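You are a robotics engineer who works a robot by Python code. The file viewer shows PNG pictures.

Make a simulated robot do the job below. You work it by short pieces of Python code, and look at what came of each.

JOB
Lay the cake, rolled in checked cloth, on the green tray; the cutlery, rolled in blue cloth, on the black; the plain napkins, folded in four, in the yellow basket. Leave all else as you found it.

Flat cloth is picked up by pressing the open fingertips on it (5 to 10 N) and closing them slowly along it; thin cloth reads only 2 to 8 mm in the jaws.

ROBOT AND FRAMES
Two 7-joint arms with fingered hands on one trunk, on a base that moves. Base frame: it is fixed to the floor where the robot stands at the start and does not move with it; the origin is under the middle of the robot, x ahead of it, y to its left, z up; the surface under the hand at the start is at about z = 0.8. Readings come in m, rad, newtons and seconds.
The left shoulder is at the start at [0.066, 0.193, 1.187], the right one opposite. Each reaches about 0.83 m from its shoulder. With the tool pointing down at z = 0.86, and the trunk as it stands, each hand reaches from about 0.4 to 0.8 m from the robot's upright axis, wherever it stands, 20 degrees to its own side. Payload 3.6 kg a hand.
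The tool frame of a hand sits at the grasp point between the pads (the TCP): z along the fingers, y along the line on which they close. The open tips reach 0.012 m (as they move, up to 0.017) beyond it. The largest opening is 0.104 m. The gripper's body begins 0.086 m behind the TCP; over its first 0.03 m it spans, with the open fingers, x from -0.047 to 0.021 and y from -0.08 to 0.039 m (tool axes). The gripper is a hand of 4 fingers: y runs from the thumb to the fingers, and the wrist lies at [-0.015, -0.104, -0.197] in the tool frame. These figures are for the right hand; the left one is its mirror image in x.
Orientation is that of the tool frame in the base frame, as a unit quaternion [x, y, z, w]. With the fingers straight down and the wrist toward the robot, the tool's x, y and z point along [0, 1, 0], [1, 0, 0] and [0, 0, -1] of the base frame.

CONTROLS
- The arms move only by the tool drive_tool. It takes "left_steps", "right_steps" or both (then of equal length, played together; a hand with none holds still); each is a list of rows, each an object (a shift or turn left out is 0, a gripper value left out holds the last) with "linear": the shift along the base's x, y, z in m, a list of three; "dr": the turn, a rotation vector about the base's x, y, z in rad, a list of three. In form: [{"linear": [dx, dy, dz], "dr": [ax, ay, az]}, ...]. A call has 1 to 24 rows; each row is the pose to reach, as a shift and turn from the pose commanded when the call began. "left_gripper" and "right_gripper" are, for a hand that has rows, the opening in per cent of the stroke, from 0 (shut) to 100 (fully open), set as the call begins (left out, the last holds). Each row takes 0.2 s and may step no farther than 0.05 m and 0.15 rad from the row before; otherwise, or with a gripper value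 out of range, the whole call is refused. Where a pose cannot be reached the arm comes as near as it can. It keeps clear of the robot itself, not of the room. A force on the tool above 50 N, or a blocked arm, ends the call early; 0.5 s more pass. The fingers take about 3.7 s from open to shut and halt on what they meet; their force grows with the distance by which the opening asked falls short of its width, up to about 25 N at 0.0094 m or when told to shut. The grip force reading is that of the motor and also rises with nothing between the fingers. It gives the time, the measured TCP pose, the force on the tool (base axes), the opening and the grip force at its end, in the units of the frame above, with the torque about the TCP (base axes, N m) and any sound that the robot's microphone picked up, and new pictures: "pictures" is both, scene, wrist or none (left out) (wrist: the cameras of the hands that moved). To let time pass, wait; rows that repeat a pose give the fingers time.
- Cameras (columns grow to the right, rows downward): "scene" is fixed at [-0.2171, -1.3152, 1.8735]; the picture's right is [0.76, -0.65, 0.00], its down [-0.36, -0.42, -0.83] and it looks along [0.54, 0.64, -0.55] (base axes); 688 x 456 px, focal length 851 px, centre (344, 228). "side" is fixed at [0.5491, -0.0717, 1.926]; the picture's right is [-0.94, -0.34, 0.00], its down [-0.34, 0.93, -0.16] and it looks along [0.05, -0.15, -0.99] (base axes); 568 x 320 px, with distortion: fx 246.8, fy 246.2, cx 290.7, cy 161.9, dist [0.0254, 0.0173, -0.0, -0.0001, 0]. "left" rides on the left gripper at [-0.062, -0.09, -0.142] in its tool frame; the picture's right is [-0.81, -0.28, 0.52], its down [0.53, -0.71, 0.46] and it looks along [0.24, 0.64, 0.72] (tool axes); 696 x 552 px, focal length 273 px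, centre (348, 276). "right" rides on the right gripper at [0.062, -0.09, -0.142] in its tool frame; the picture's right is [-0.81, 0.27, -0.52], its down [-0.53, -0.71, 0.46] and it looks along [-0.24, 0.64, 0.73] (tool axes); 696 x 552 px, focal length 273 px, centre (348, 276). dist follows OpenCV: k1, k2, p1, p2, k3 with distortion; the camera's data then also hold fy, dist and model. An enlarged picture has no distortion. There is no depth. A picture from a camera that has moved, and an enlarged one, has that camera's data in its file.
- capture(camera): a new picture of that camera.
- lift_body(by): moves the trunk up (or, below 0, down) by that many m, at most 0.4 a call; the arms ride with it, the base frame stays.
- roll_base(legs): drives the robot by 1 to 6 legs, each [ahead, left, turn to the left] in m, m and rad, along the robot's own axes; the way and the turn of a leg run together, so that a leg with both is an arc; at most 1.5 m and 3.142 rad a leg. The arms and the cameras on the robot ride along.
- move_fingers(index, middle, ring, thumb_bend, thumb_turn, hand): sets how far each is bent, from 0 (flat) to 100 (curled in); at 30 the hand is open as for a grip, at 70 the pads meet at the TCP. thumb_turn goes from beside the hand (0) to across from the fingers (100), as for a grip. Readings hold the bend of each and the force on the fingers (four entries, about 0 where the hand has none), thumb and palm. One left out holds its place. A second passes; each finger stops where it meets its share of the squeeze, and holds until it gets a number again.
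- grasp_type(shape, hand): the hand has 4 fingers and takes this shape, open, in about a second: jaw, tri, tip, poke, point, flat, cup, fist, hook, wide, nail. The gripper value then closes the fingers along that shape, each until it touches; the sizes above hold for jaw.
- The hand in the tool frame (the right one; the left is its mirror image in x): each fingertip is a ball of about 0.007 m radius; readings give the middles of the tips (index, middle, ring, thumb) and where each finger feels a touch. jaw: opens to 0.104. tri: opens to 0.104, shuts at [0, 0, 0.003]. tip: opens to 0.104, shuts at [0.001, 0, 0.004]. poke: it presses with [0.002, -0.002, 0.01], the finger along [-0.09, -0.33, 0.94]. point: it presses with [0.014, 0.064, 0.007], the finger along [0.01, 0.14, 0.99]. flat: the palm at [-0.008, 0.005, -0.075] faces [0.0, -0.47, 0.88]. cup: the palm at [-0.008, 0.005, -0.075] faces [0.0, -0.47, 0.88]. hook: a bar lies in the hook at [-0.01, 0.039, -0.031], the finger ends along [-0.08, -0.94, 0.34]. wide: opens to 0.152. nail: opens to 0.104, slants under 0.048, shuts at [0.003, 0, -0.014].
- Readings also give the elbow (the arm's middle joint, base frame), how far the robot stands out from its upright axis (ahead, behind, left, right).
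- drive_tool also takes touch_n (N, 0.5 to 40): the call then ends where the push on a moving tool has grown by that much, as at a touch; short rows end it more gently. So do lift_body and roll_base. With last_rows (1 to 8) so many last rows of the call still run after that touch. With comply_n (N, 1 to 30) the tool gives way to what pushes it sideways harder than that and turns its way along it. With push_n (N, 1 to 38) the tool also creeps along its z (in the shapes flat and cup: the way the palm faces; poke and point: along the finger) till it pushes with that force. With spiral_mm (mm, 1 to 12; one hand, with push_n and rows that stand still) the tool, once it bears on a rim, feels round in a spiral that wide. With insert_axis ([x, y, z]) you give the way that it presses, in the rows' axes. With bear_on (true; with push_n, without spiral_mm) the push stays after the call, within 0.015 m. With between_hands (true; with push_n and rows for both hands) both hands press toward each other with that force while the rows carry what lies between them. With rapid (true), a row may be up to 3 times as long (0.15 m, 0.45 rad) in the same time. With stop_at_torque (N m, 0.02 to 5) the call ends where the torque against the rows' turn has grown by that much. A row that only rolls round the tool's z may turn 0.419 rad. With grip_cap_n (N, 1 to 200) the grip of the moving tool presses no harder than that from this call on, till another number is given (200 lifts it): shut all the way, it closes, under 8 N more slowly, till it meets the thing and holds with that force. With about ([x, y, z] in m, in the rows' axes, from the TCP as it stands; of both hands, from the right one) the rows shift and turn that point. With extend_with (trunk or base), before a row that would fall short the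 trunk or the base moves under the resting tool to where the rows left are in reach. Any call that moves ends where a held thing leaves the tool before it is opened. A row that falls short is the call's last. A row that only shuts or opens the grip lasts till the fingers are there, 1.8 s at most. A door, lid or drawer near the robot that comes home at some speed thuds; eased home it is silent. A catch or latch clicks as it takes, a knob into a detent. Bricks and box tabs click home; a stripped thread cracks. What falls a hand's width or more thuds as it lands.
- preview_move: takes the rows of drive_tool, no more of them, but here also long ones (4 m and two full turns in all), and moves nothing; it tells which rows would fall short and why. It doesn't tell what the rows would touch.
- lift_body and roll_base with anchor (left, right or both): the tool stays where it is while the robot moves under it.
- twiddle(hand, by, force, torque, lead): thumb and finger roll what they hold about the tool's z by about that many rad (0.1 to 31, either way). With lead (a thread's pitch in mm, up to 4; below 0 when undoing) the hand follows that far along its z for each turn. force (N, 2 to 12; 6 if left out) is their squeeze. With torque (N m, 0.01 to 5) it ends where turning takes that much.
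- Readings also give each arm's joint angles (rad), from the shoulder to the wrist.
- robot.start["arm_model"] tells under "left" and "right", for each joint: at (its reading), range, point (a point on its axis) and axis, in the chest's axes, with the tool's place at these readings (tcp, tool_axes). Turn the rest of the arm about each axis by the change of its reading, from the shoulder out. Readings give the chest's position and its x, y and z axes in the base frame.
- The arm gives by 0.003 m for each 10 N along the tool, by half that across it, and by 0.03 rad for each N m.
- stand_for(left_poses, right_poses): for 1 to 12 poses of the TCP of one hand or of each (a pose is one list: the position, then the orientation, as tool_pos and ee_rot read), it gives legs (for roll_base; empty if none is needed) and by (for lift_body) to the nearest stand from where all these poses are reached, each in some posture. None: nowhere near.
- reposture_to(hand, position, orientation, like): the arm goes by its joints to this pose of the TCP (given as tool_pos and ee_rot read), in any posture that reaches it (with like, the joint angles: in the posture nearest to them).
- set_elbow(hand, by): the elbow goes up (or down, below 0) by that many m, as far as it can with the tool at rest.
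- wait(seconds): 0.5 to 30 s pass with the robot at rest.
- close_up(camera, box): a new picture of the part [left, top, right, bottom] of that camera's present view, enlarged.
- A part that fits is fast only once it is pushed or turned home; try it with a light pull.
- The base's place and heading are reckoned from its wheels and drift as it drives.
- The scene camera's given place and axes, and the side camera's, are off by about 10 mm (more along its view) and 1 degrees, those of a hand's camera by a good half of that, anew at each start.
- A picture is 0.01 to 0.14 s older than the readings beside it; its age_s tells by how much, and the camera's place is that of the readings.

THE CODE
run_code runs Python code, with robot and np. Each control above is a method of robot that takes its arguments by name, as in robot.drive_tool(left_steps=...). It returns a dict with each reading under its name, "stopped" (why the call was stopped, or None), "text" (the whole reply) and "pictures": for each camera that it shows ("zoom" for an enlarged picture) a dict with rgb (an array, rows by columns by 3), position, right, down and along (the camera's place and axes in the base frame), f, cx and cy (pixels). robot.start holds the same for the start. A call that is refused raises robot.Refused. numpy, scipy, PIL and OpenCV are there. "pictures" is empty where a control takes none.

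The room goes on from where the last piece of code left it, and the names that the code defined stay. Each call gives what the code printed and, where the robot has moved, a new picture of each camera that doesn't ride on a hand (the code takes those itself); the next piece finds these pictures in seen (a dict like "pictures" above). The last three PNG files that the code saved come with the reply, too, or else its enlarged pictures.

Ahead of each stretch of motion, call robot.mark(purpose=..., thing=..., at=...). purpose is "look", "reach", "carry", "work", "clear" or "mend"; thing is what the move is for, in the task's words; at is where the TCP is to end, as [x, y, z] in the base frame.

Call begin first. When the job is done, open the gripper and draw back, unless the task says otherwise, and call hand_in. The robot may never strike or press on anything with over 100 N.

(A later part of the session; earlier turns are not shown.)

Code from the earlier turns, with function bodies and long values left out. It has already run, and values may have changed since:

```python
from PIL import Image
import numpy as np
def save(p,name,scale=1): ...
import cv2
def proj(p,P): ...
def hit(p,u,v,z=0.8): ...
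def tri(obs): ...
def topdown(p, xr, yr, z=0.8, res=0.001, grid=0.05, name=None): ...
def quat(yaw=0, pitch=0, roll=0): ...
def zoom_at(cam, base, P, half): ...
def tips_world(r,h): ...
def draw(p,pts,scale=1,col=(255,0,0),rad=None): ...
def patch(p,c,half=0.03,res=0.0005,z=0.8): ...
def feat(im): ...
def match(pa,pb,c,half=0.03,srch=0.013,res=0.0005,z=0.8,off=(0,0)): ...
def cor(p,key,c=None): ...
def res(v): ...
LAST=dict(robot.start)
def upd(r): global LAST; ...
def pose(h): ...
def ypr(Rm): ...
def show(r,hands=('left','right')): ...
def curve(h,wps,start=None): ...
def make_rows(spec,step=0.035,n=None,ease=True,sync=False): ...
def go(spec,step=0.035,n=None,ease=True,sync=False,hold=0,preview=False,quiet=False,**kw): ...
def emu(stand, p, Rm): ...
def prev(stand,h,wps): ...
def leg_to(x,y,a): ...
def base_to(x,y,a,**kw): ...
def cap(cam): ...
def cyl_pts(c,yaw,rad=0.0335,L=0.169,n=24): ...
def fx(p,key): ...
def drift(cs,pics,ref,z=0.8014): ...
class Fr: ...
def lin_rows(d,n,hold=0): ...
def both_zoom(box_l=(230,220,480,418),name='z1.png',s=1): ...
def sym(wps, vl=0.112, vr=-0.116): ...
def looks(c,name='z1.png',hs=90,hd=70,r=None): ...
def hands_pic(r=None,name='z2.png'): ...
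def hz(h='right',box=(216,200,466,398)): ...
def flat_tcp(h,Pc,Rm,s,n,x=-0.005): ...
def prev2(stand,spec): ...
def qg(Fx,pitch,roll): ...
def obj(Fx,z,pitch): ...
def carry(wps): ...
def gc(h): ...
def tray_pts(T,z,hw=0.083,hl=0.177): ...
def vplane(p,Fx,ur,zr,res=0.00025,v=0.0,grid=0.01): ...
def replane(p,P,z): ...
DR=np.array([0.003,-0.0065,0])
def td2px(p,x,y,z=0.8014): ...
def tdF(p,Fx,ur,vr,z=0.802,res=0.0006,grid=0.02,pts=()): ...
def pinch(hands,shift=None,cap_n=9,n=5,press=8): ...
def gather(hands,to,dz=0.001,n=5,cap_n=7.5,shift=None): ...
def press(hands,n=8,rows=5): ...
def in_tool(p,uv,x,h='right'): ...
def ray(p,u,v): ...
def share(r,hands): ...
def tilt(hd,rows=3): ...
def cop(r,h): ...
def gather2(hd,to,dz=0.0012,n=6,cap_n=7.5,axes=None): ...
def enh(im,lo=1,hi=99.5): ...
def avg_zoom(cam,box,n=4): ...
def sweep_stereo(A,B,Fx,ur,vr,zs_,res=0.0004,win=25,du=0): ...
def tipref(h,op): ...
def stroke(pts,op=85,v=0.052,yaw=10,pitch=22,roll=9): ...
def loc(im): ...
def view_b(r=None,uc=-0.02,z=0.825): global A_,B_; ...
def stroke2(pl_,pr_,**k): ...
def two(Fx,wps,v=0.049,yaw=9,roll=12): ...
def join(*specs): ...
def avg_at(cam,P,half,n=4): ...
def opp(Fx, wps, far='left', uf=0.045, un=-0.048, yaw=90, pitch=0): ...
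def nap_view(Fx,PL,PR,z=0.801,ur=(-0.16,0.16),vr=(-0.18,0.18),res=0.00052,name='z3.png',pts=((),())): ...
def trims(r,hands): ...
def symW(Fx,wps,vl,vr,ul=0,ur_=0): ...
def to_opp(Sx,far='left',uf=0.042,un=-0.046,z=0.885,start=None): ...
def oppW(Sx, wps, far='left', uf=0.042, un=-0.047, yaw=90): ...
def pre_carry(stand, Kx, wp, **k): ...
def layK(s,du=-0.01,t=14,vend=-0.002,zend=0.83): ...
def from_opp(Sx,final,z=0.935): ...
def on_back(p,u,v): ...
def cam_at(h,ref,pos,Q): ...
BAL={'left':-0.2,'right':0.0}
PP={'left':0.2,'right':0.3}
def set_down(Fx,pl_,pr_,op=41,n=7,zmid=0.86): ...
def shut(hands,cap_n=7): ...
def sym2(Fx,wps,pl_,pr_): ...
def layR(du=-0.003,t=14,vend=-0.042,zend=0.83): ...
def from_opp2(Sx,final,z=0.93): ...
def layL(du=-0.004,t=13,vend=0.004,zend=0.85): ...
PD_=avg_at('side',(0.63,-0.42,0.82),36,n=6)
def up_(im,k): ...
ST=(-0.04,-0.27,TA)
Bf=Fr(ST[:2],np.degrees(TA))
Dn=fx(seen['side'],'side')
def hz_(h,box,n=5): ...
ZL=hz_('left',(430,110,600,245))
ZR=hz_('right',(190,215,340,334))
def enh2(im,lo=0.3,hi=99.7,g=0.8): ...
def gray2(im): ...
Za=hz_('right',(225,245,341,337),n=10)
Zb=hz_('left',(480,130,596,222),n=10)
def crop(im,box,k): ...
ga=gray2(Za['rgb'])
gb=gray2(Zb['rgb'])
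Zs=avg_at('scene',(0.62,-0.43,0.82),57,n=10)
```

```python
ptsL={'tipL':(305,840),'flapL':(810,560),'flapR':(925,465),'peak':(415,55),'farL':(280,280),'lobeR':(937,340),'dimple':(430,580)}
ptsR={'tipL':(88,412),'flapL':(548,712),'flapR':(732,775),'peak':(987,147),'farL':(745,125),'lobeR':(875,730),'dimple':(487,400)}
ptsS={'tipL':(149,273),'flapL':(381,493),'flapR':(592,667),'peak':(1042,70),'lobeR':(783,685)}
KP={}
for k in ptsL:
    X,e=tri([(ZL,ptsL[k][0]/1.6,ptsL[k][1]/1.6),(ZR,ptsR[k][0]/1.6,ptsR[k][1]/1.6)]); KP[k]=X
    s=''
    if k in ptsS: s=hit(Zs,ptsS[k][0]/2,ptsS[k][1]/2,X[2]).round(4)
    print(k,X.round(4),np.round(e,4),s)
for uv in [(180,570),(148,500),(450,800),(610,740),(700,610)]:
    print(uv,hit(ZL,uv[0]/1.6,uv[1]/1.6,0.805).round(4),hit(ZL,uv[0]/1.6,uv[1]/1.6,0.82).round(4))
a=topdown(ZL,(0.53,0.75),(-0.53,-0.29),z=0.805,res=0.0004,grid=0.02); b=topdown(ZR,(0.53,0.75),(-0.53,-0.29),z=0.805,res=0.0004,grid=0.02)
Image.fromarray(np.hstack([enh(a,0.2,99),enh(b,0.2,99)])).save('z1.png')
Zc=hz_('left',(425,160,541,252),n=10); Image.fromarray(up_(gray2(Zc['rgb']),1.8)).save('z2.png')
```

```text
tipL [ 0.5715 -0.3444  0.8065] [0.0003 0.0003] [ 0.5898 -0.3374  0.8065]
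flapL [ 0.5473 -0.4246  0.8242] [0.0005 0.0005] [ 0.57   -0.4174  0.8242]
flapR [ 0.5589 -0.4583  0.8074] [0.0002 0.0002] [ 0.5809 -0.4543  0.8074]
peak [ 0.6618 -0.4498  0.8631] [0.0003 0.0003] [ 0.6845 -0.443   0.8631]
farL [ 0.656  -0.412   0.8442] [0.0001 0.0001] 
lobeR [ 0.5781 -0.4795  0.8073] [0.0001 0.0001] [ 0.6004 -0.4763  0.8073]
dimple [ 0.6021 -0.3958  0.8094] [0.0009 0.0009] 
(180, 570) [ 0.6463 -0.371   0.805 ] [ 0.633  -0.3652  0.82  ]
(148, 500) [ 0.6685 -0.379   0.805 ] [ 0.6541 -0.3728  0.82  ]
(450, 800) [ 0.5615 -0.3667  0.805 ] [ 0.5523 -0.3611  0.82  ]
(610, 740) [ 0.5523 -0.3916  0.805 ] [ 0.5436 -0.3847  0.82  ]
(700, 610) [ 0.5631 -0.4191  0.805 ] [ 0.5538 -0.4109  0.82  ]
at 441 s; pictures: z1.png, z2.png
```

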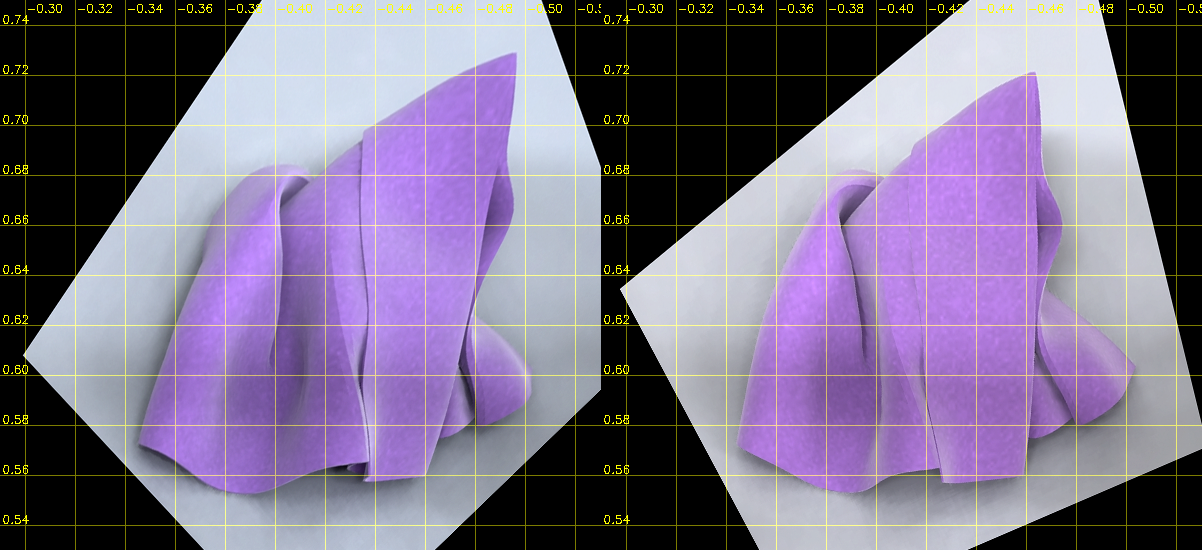

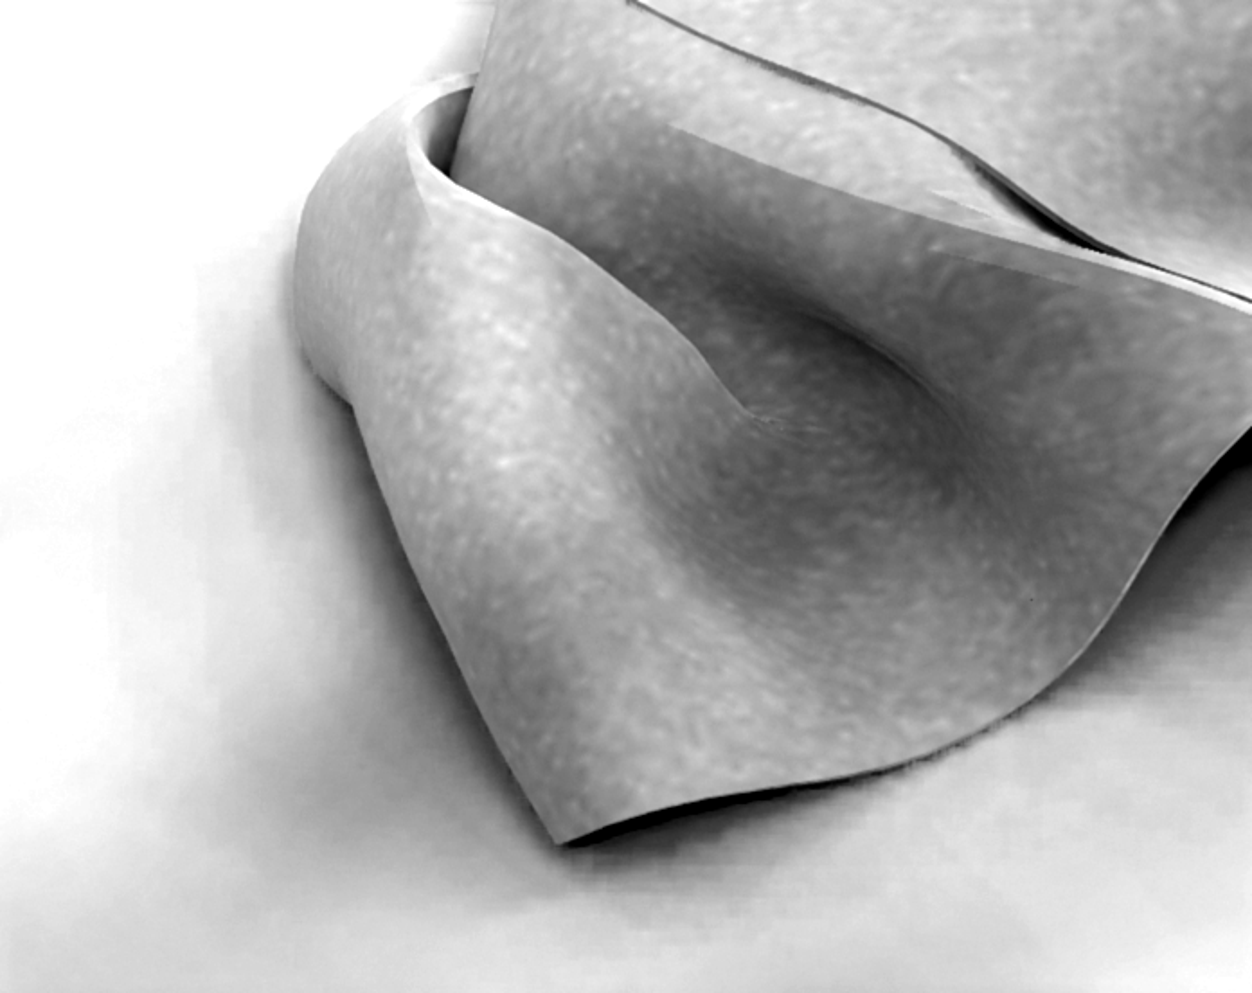

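```python
DR=DR+np.array([-0.0215,-0.0055,0]); print(DR,PP,BAL)
Lf=Fr((0.5715,-0.3444),-20)
spec={'left':[(Lf(0.0,0.02,0.915),Lf.q(3,0,0)),(Lf(0.035,-0.022,0.868),Lf.q(0,PP['left'],0)),(Lf(0.035,-0.022,0.835),Lf.q(0,PP['left'],0))],
      'right':[(np.array([0.47,-0.505,0.965]),quat(-15,0,35)),(np.array([0.46,-0.51,0.96]),quat(-22,0,60)),(np.array([0.46,-0.51,0.96]),quat(-25,0,70))]}
go(spec,n=12,sync=True,preview=True)
# check the lifted pose too
prev2(None,{'left':[(np.array([0.53,-0.29,1.17]),quat(-15,-40,0))],'right':[(np.array([0.52,-0.36,0.93]),quat(-25,0,80))]})
```

```text
[-0.0185 -0.012   0.    ] {'left': 0.2, 'right': 0.3} {'left': -0.2, 'right': 0.0}
12 rows: every row is in reach
left fingertips at the last pose, as now bent (base frame): [[0.621, -0.392, 0.831], [0.627, -0.376, 0.831], [0.633, -0.36, 0.834], [0.57, -0.367, 0.832]]
right fingertips at the last pose, as now bent (base frame): [[0.488, -0.517, 0.964], [0.485, -0.522, 0.948], [0.482, -0.531, 0.934], [0.435, -0.495, 0.959]]
None -> ['every row is in reach']
at 441 s; pictures: scene, side
```

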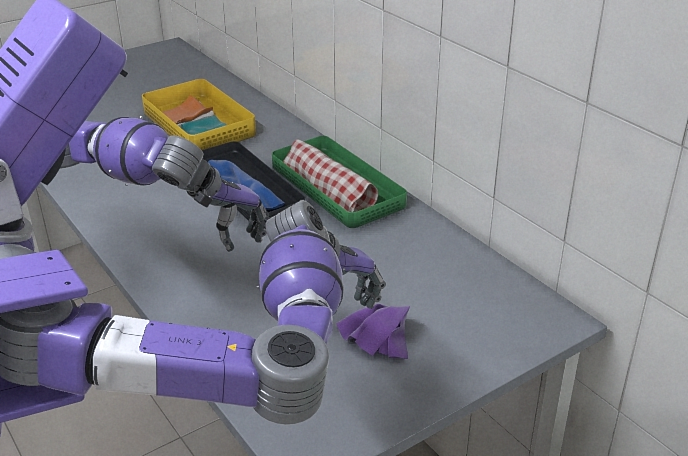

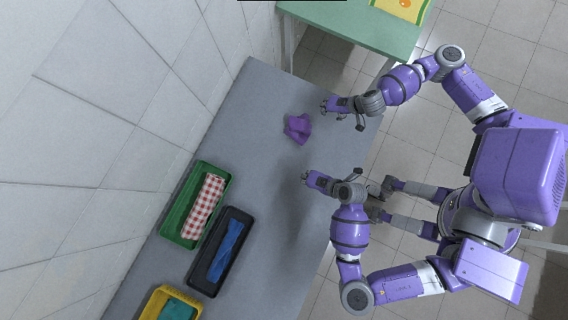

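```python
spec['left'][-1]=(Lf(0.035,-0.022,0.816),Lf.q(0,PP['left'],0))
robot.mark(purpose='reach',thing='purple napkin',at=[float(x) for x in spec['left'][-1][0]])
r=go(spec,n=13,sync=True,left_gripper=35,right_gripper=70)
if not r['stopped']:
    r=press(['left'],n=9); share(r,['left']); T=trims(r,['left'])
PL,PR=hands_pic(None,'z1.png')
Za=hz_('left',(270,250,440,385),n=3); Zb=hz_('right',(330,120,560,302),n=3)
Image.fromarray(np.hstack([enh(Za['rgb']),enh(Zb['rgb'])])).save('z2.png')
```

```text
t 444.1 stopped: None base [-0.0606, -0.2654, -0.12]
  left pos [0.5968, -0.3775, 0.8157] ypr [-19.8  -0.   -0.2] F [-0.3, -0.1, -0.3] open 0.0375 grip 0.0 [0.1, 0.0, 0.0, 0.0, 0.1, 0.1] elbow [0.314, -0.118, 1.074]
  right pos [0.4598, -0.5103, 0.9608] ypr [-24.3  -0.7  70.1] F [3.6, 1.3, -1.1] open 0.0723 grip 0.0 [0.1, 0.1, 0.1, 0.0, 0.0, 0.0] elbow [0.026, -0.754, 1.074]
  > left joints allow a turn about the tool's z of: [0.524, -0.698]
  > right joints allow a turn about the tool's z of: [3.142, -6.283]
  > stops so far: 1
pressed [(0.8128, 9.1)]
left F [-0.1  1.1  9.1] tau [-0.11 -0.28  0.05] centre of pressure y,x (mm) 33.5 -2.1 open 0.0372 z 0.8128 ypr [-19.8  -0.5  -0.1]
left pitch -0.51 cop 33.5 trim -0.52
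at 446 s; pictures: scene, side, z1.png, z2.png
```

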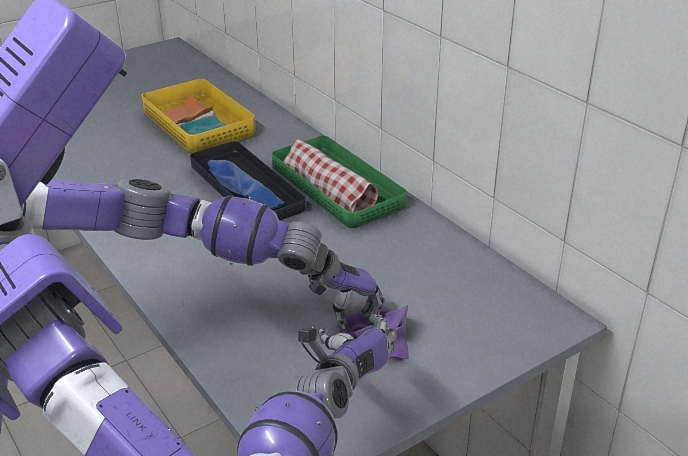

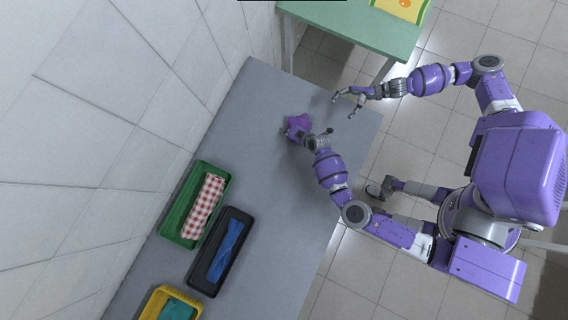

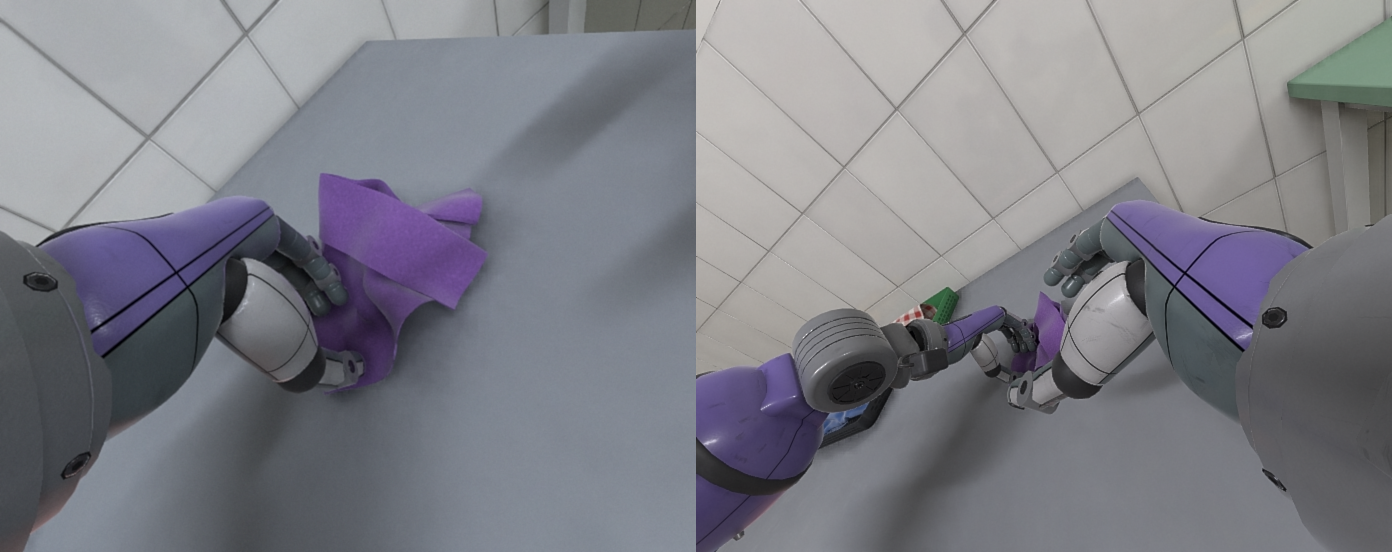

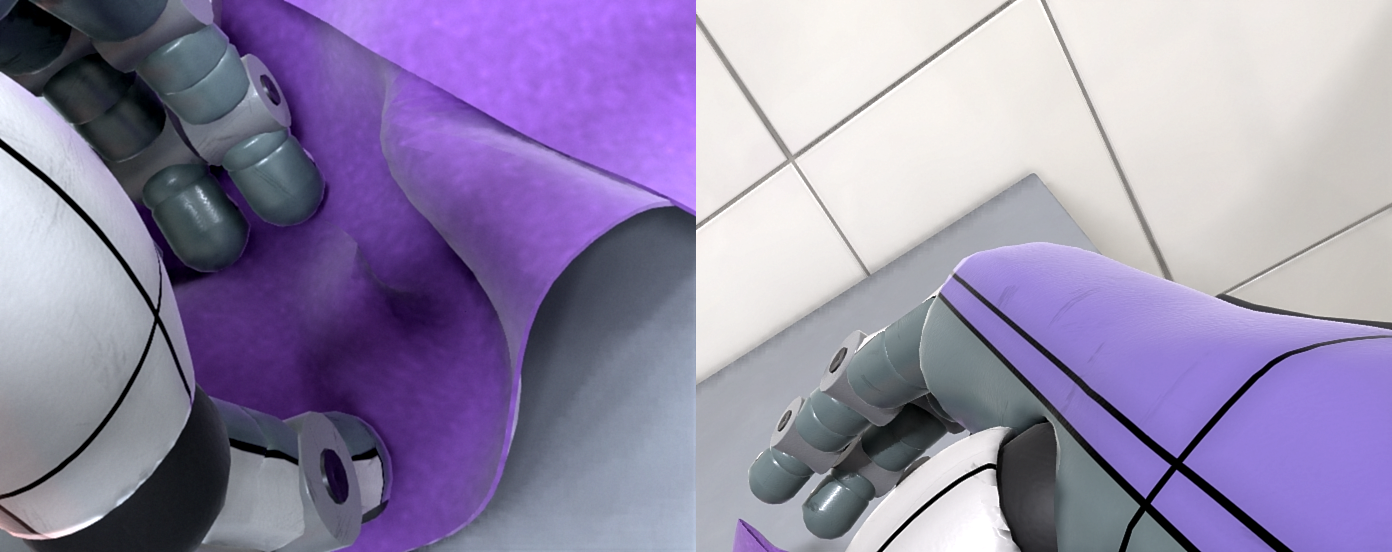

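```python
robot.mark(purpose='work',thing='purple napkin',at=[float(x) for x in pose('left')[0]])
def tilt_press(h,deg,n=9,rows=4):
    ax_=pose(h)[1].apply([1,0,0])
    r=upd(robot.drive_tool(**{h+'_steps':[{'linear':[0,0,0],'dr':[float(x) for x in ax_*np.radians(deg)]}]*rows},push_n=n)); share(r,[h]); print(r[h+'_finger forces']); return r
print(LAST['left_finger forces'],LAST['left_fingertips'], [ (k,LAST[k]) for k in LAST if 'touch' in k])
r=tilt_press('left',-1.3)
```

```text
[0.0, 0.0, 0.0, 0.0, 0.0, 0.1] [[-0.0064, 0.0238, 0.0039], [0.0111, 0.0248, 0.0042], [0.0278, 0.0269, 0.0014], [-0.0003, -0.0262, 0.0037]] [('right_touch', [[0.0052, 0.0025, 0.0025], None, None, None]), ('left_touch', [None, None, None, [-0.0039, -0.033, 0.0119]])]
left F [-1.7  0.2  9.5] tau [ 0.03 -0.04  0.03] centre of pressure y,x (mm) 4.4 4.9 open 0.0372 z 0.8128 ypr [-19.8  -1.8   0.1]
[0.0, 0.0, 0.1, 0.0, 2.1, 0.0]
at 447 s; pictures: scene, side
```

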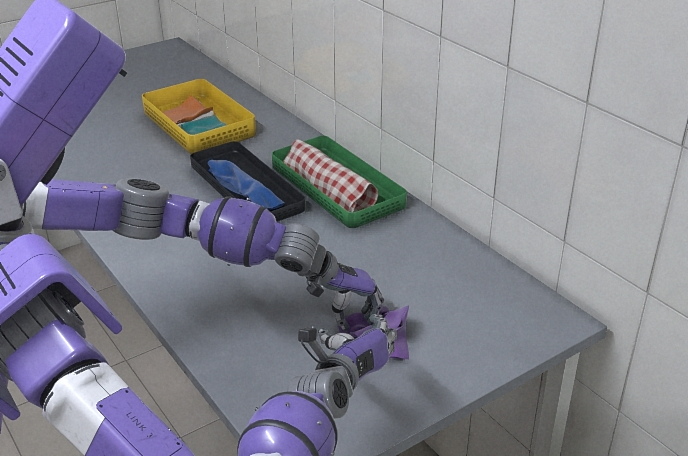

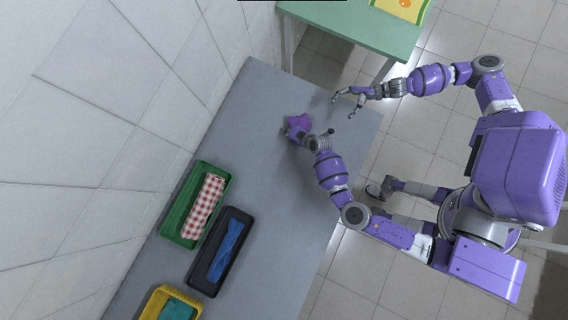

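```python
r=gather2({'left':0.0},8); r=shut(['left'])
Za=hz_('left',(270,250,440,385),n=3); Image.fromarray(enh(Za['rgb'])).save('z2.png')
```

```text
left F [ 1.5 -0.7  9.1] tau [-0.09 -0.17  0.02] centre of pressure y,x (mm) 18.7 -2.7 open 0.0144 z 0.8119 ypr [-19.8  -2.    0. ]
[8.0] None
shut [(0.0141, 7.6)] None
at 449 s; pictures: scene, side, z2.png
```

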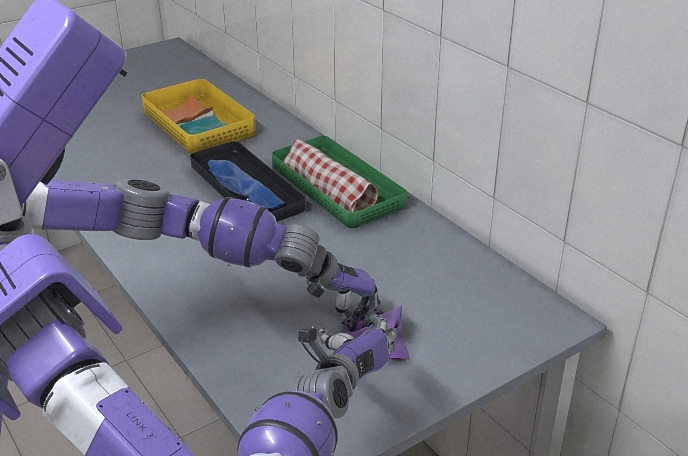

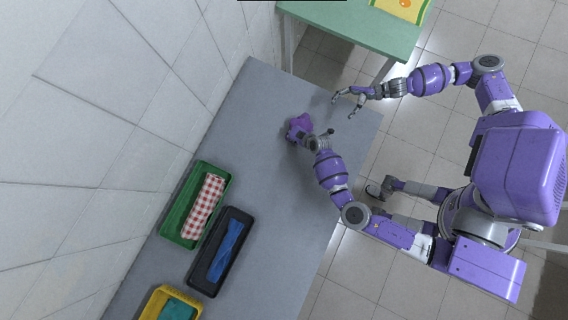

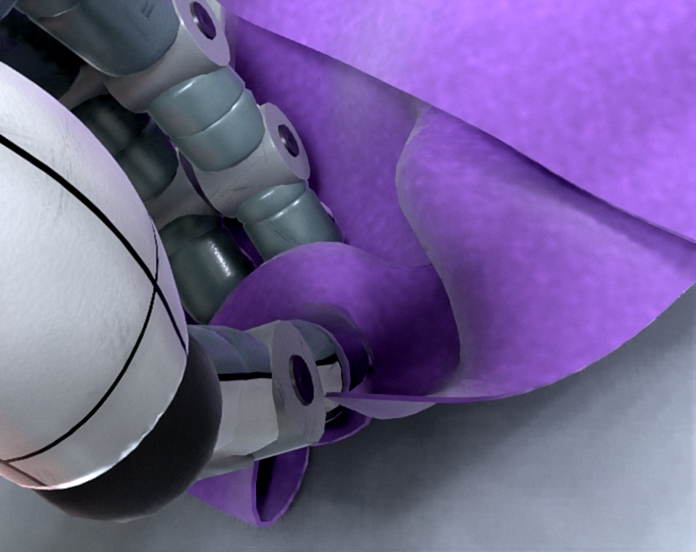

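```python
p=pose('left')[0]
robot.mark(purpose='work',thing='purple napkin',at=[0.585,-0.36,0.93])
r=go({'left':[(p+[0,0,0.03],quat(-20,-2,0)),(np.array([0.585,-0.36,0.93]),quat(-18,-12,0))]},n=7)
PL,PR=hands_pic(None,'z1.png')
Za=hz_('left',(250,230,520,444),n=3); Zb=hz_('right',(250,250,420,385),n=3)
Image.fromarray(np.hstack([enh(Za['rgb']),enh(Zb['rgb'])])).save('z2.png')
```

```text
t 451.0 stopped: None base [-0.0606, -0.2654, -0.12]
  left pos [0.5826, -0.3591, 0.925] ypr [-18.  -11.   -0.1] F [-0.3, -0.1, -0.7] open 0.009 grip 6.6 [0.0, 0.0, 0.1, 0.1, 0.0, 0.1] elbow [0.323, -0.043, 1.1]
  > left joints allow a turn about the tool's z of: [1.571, -1.571]
  > stops so far: 1
at 451 s; pictures: scene, side, z1.png, z2.png
```

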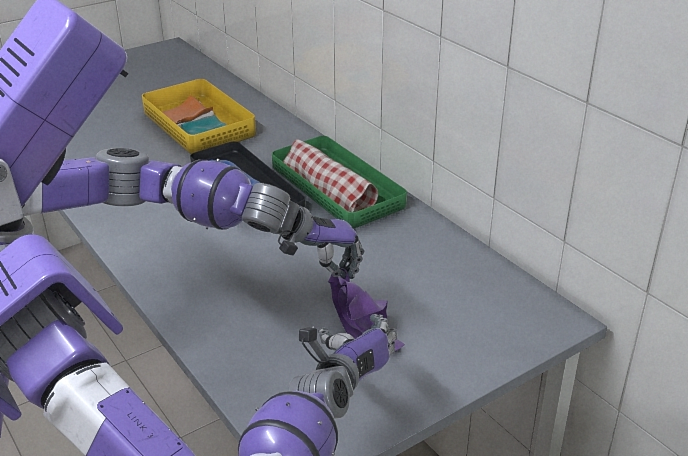

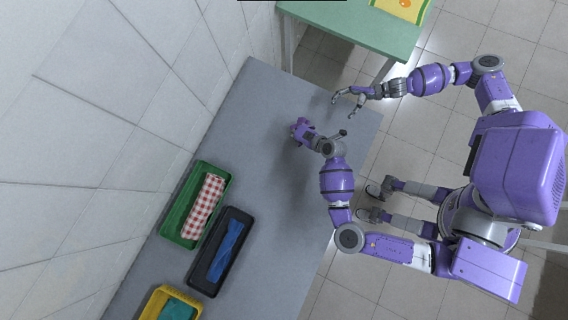

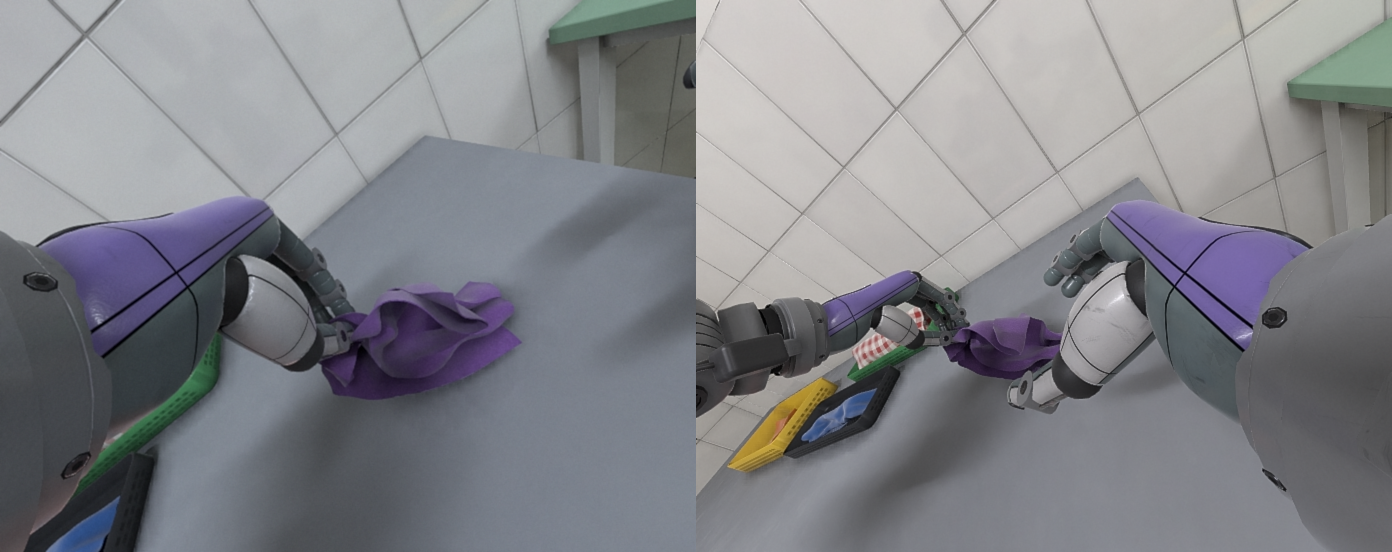

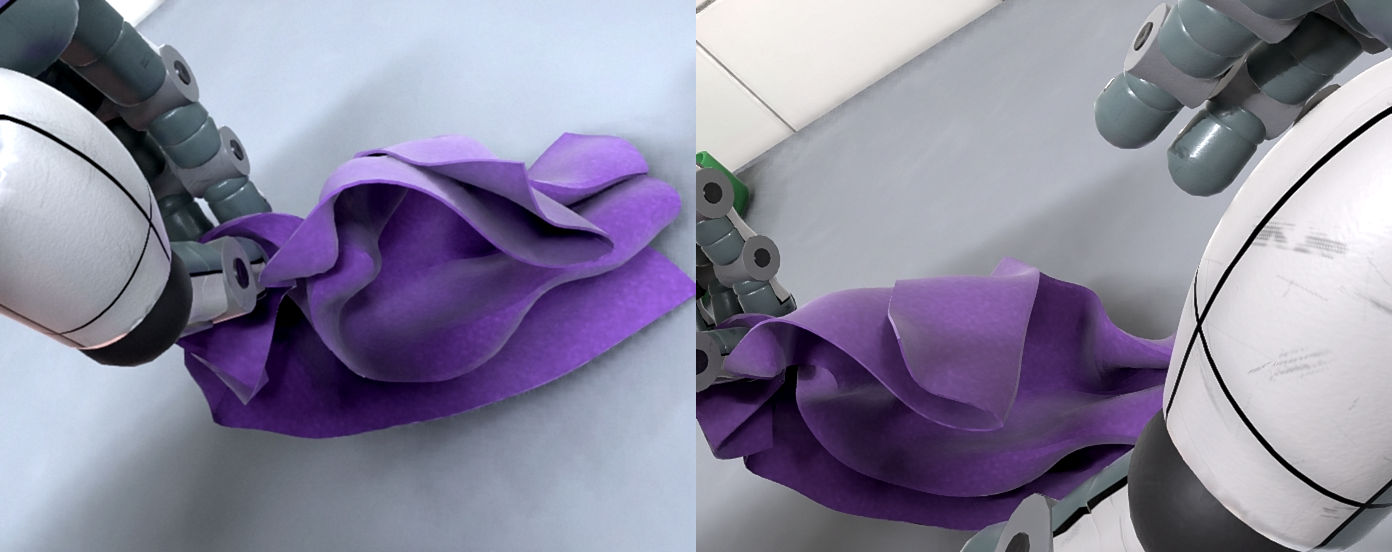

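```python
robot.mark(purpose='work',thing='purple napkin',at=[0.55,-0.30,1.15])
r=go({'left':[(np.array([0.572,-0.335,1.04]),quat(-15,-25,0)),(np.array([0.55,-0.30,1.15]),quat(-10,-38,0))]},n=10,hold=3)
PL,PR=hands_pic(None,'z1.png')
Zs=avg_at('scene',(0.55,-0.30,0.99),150,n=3); Image.fromarray(up_(enh(Zs['rgb'],0.2,95),1.6)).save('z2.png')
```

```text
t 453.8 stopped: None base [-0.0606, -0.2654, -0.12]
  left pos [0.5509, -0.2999, 1.1493] ypr [-10.2 -38.    0.2] F [-0.3, 0.1, -1.1] open 0.009 grip 7.3 [0.0, 0.1, 0.0, 0.0, 0.1, 0.0] elbow [0.317, 0.0291, 1.167]
  > left joints allow a turn about the tool's z of: [4.014, -1.745]
  > stops so far: 1
at 456 s; pictures: scene, side, z1.png, z2.png
```

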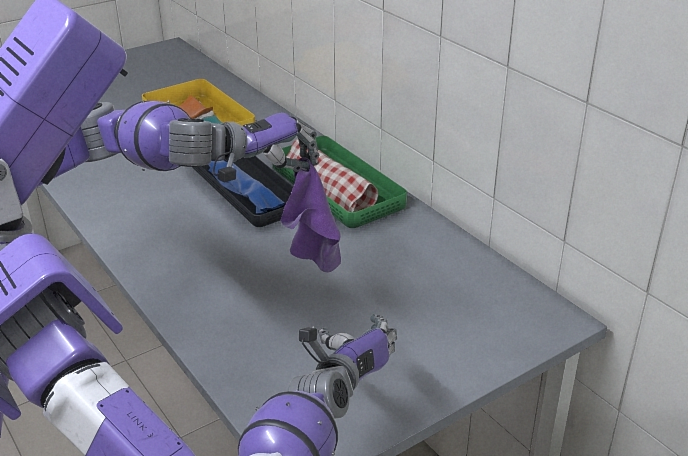

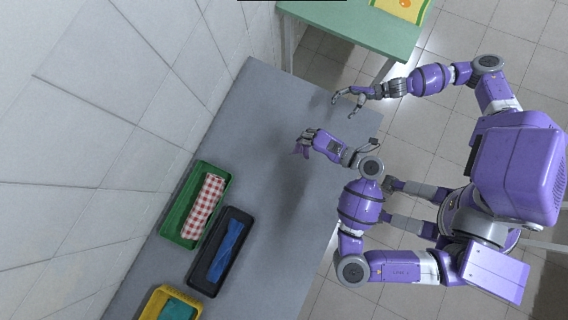

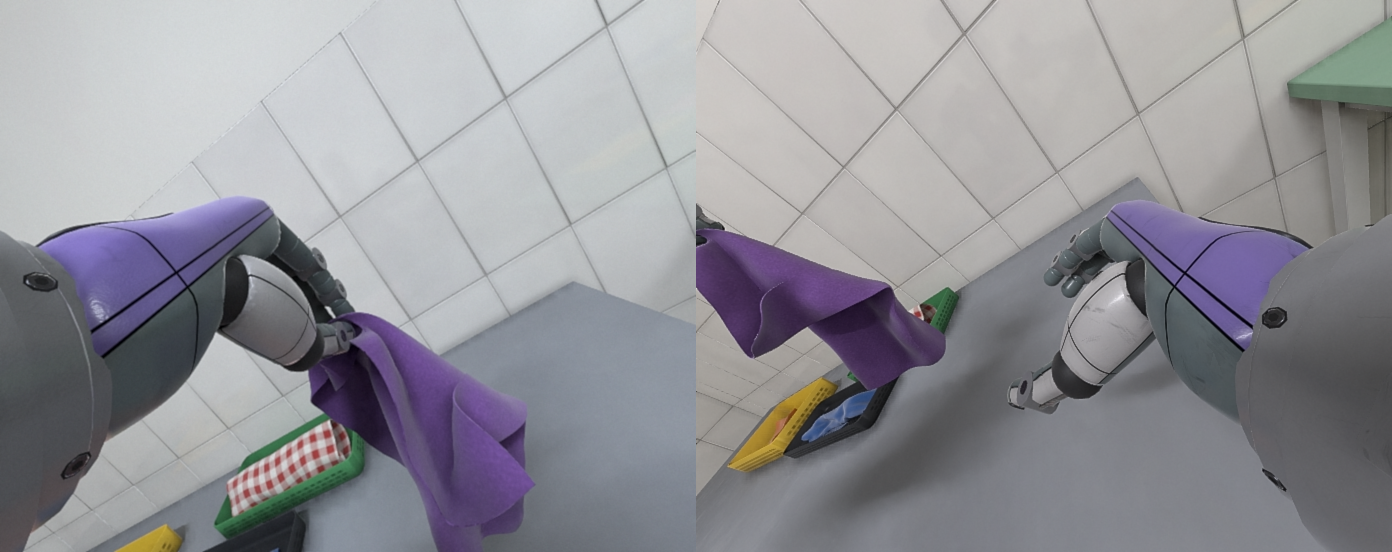

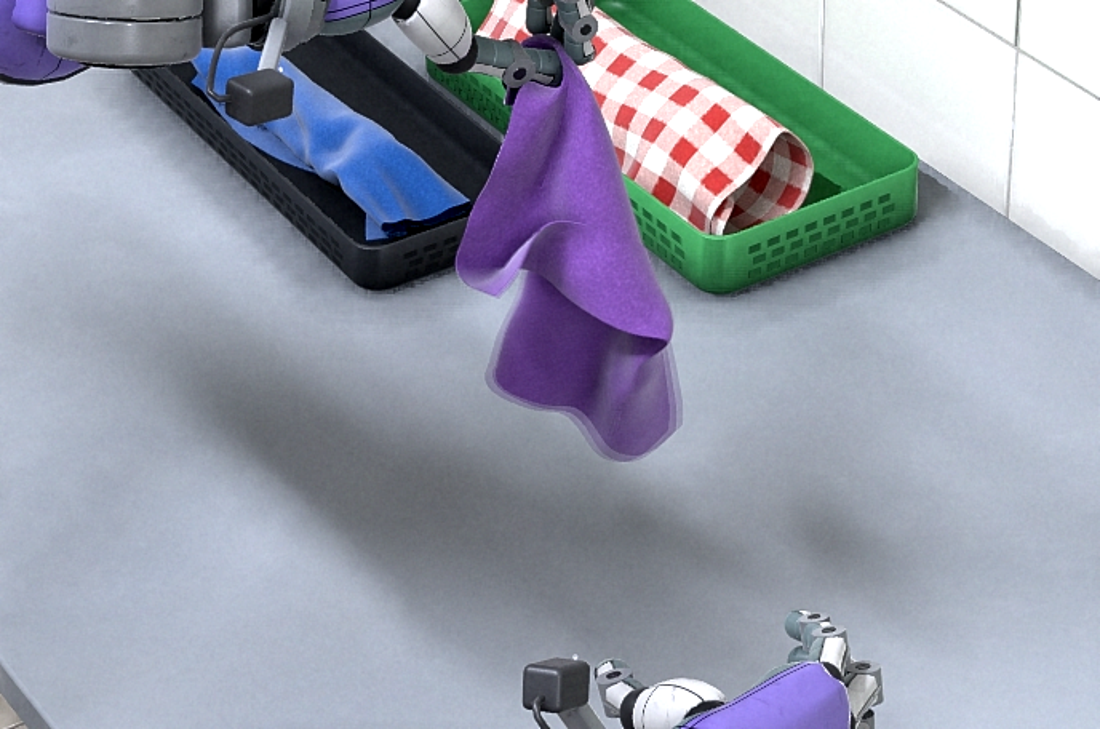

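```python
ZL=hz_('left',(270,290,600,552),n=2); ZR=hz_('right',(0,195,270,409),n=2)
Zs=avg_at('scene',(0.56,-0.30,1.02),100,n=2)
Image.fromarray(up_(enh2(ZL['rgb']),1.6)).save('z1.png'); Image.fromarray(up_(enh2(ZR['rgb']),1.6)).save('z2.png'); Image.fromarray(up_(enh2(Zs['rgb']),2)).save('z3.png')
```

```text
at 457 s; pictures: z1.png, z2.png, z3.png
```

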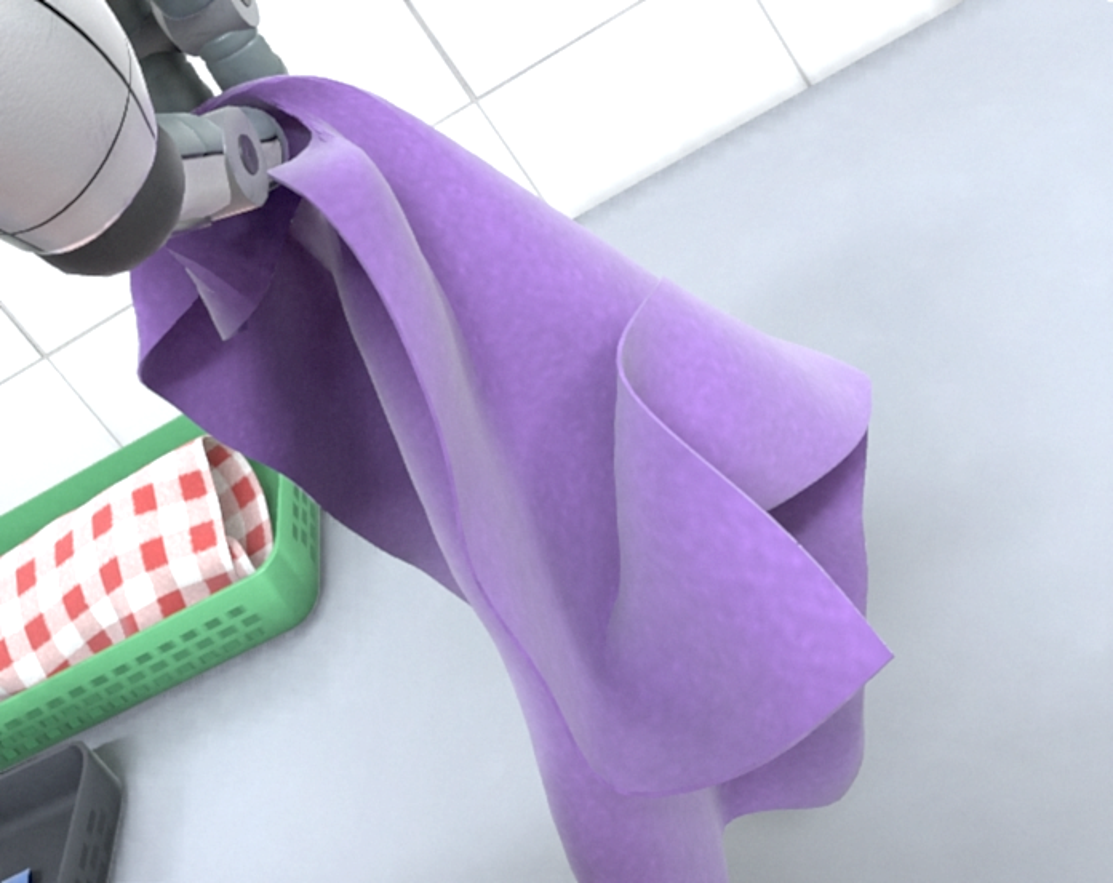

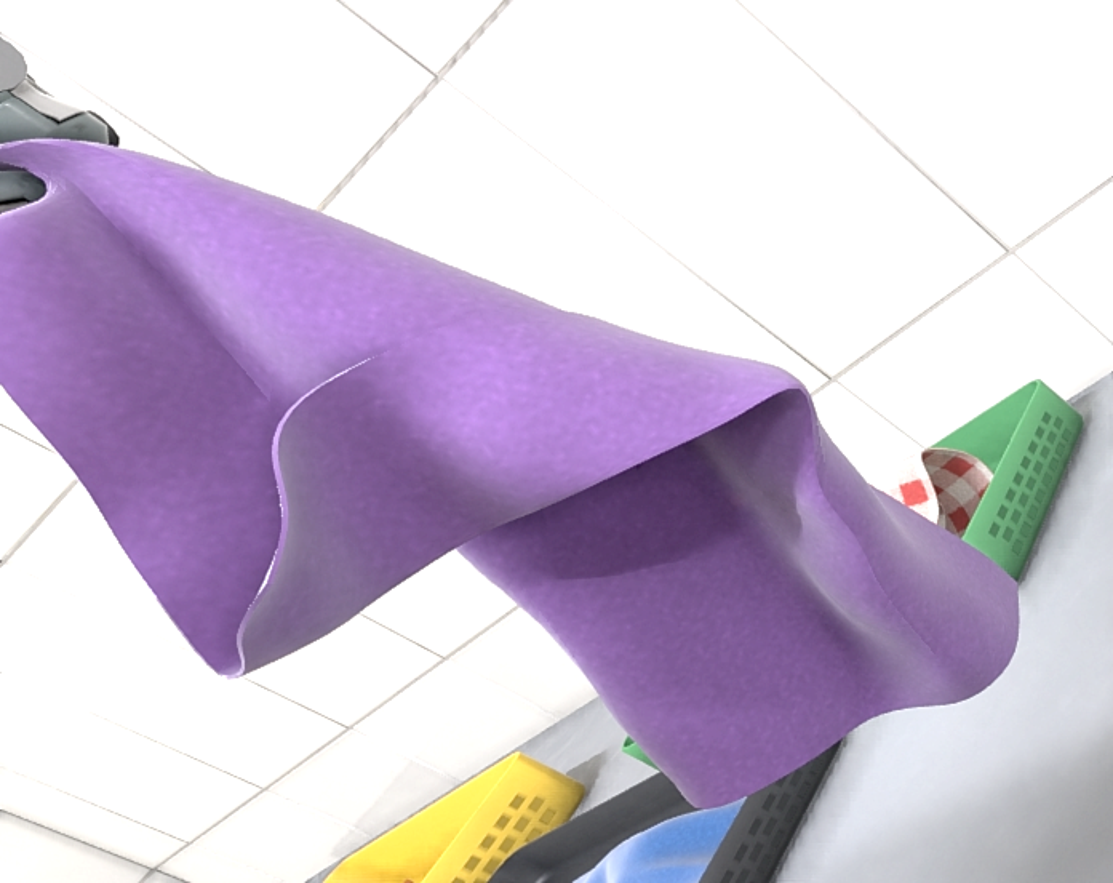

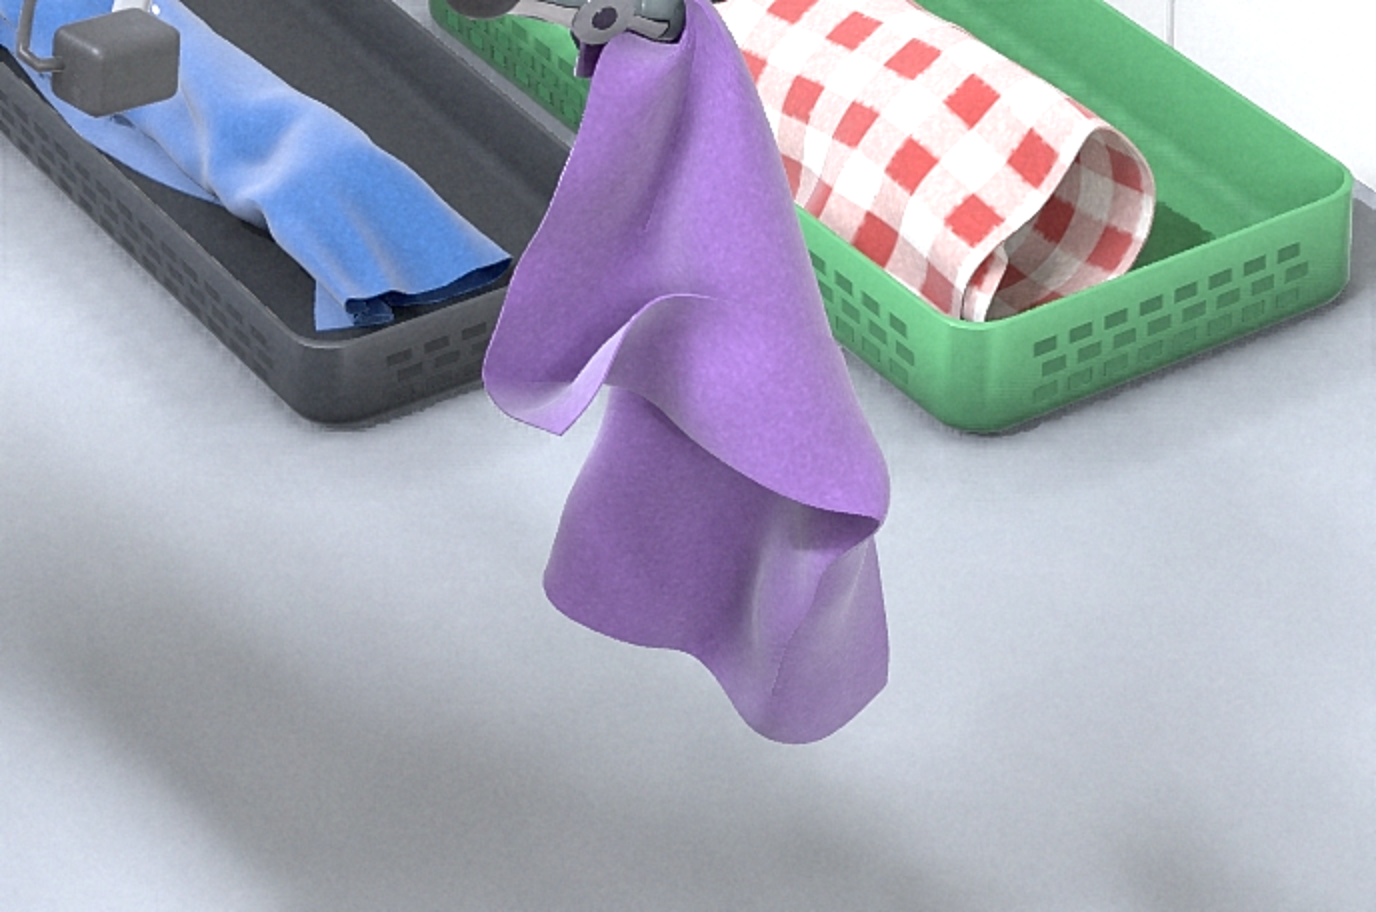

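```python
ZL=hz_('left',(270,290,600,552),n=2); ZR=hz_('right',(0,195,270,409),n=2); Zs=avg_at('scene',(0.56,-0.30,1.02),100,n=2)
def epi(src,uv,k,dst,k2,im,col,rng=(0.08,0.45)):
    d=ray(src,uv[0]/k,uv[1]/k); d=d/np.linalg.norm(d)
    ts=np.arange(rng[0],rng[1],0.01); P=src['position']+ts[:,None]*d; q,_=proj(dst,P); q=q*k2
    for i in range(len(ts)-1): cv2.line(im,tuple(int(x) for x in q[i]),tuple(int(x) for x in q[i+1]),col,1)
    for i in range(len(ts)):
        cv2.circle(im,tuple(int(x) for x in q[i]),2,col,-1)
        if i%2==0: cv2.putText(im,'%d'%round(ts[i]*100),(int(q[i][0])+3,int(q[i][1])-3),cv2.FONT_HERSHEY_SIMPLEX,0.4,col,1)
iL=up_(enh2(ZL['rgb']),1.6); iR=up_(enh2(ZR['rgb']),1.6); iS=up_(enh2(Zs['rgb']),2)
smp=[(893,657),(760,760),(620,790),(780,520),(622,370),(868,400)]
cols=[(255,0,0),(0,160,0),(0,0,255),(255,128,0),(0,0,0),(0,170,170)]
for uv,c in zip(smp,cols):
    cv2.circle(iL,uv,5,c,2); epi(ZL,uv,1.6,ZR,1.6,iR,c,(0.14,0.36)); epi(ZL,uv,1.6,Zs,2,iS,c,(0.14,0.36))
Image.fromarray(iL).save('z1.png'); Image.fromarray(iR).save('z2.png'); Image.fromarray(iS).save('z3.png')
print(ZL['position'],ZR['position'])
```

```text
[ 0.38319251 -0.33555874  1.2049333 ] [ 0.32546383 -0.57538514  1.07073085]
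at 457 s; pictures: z1.png, z2.png, z3.png
```

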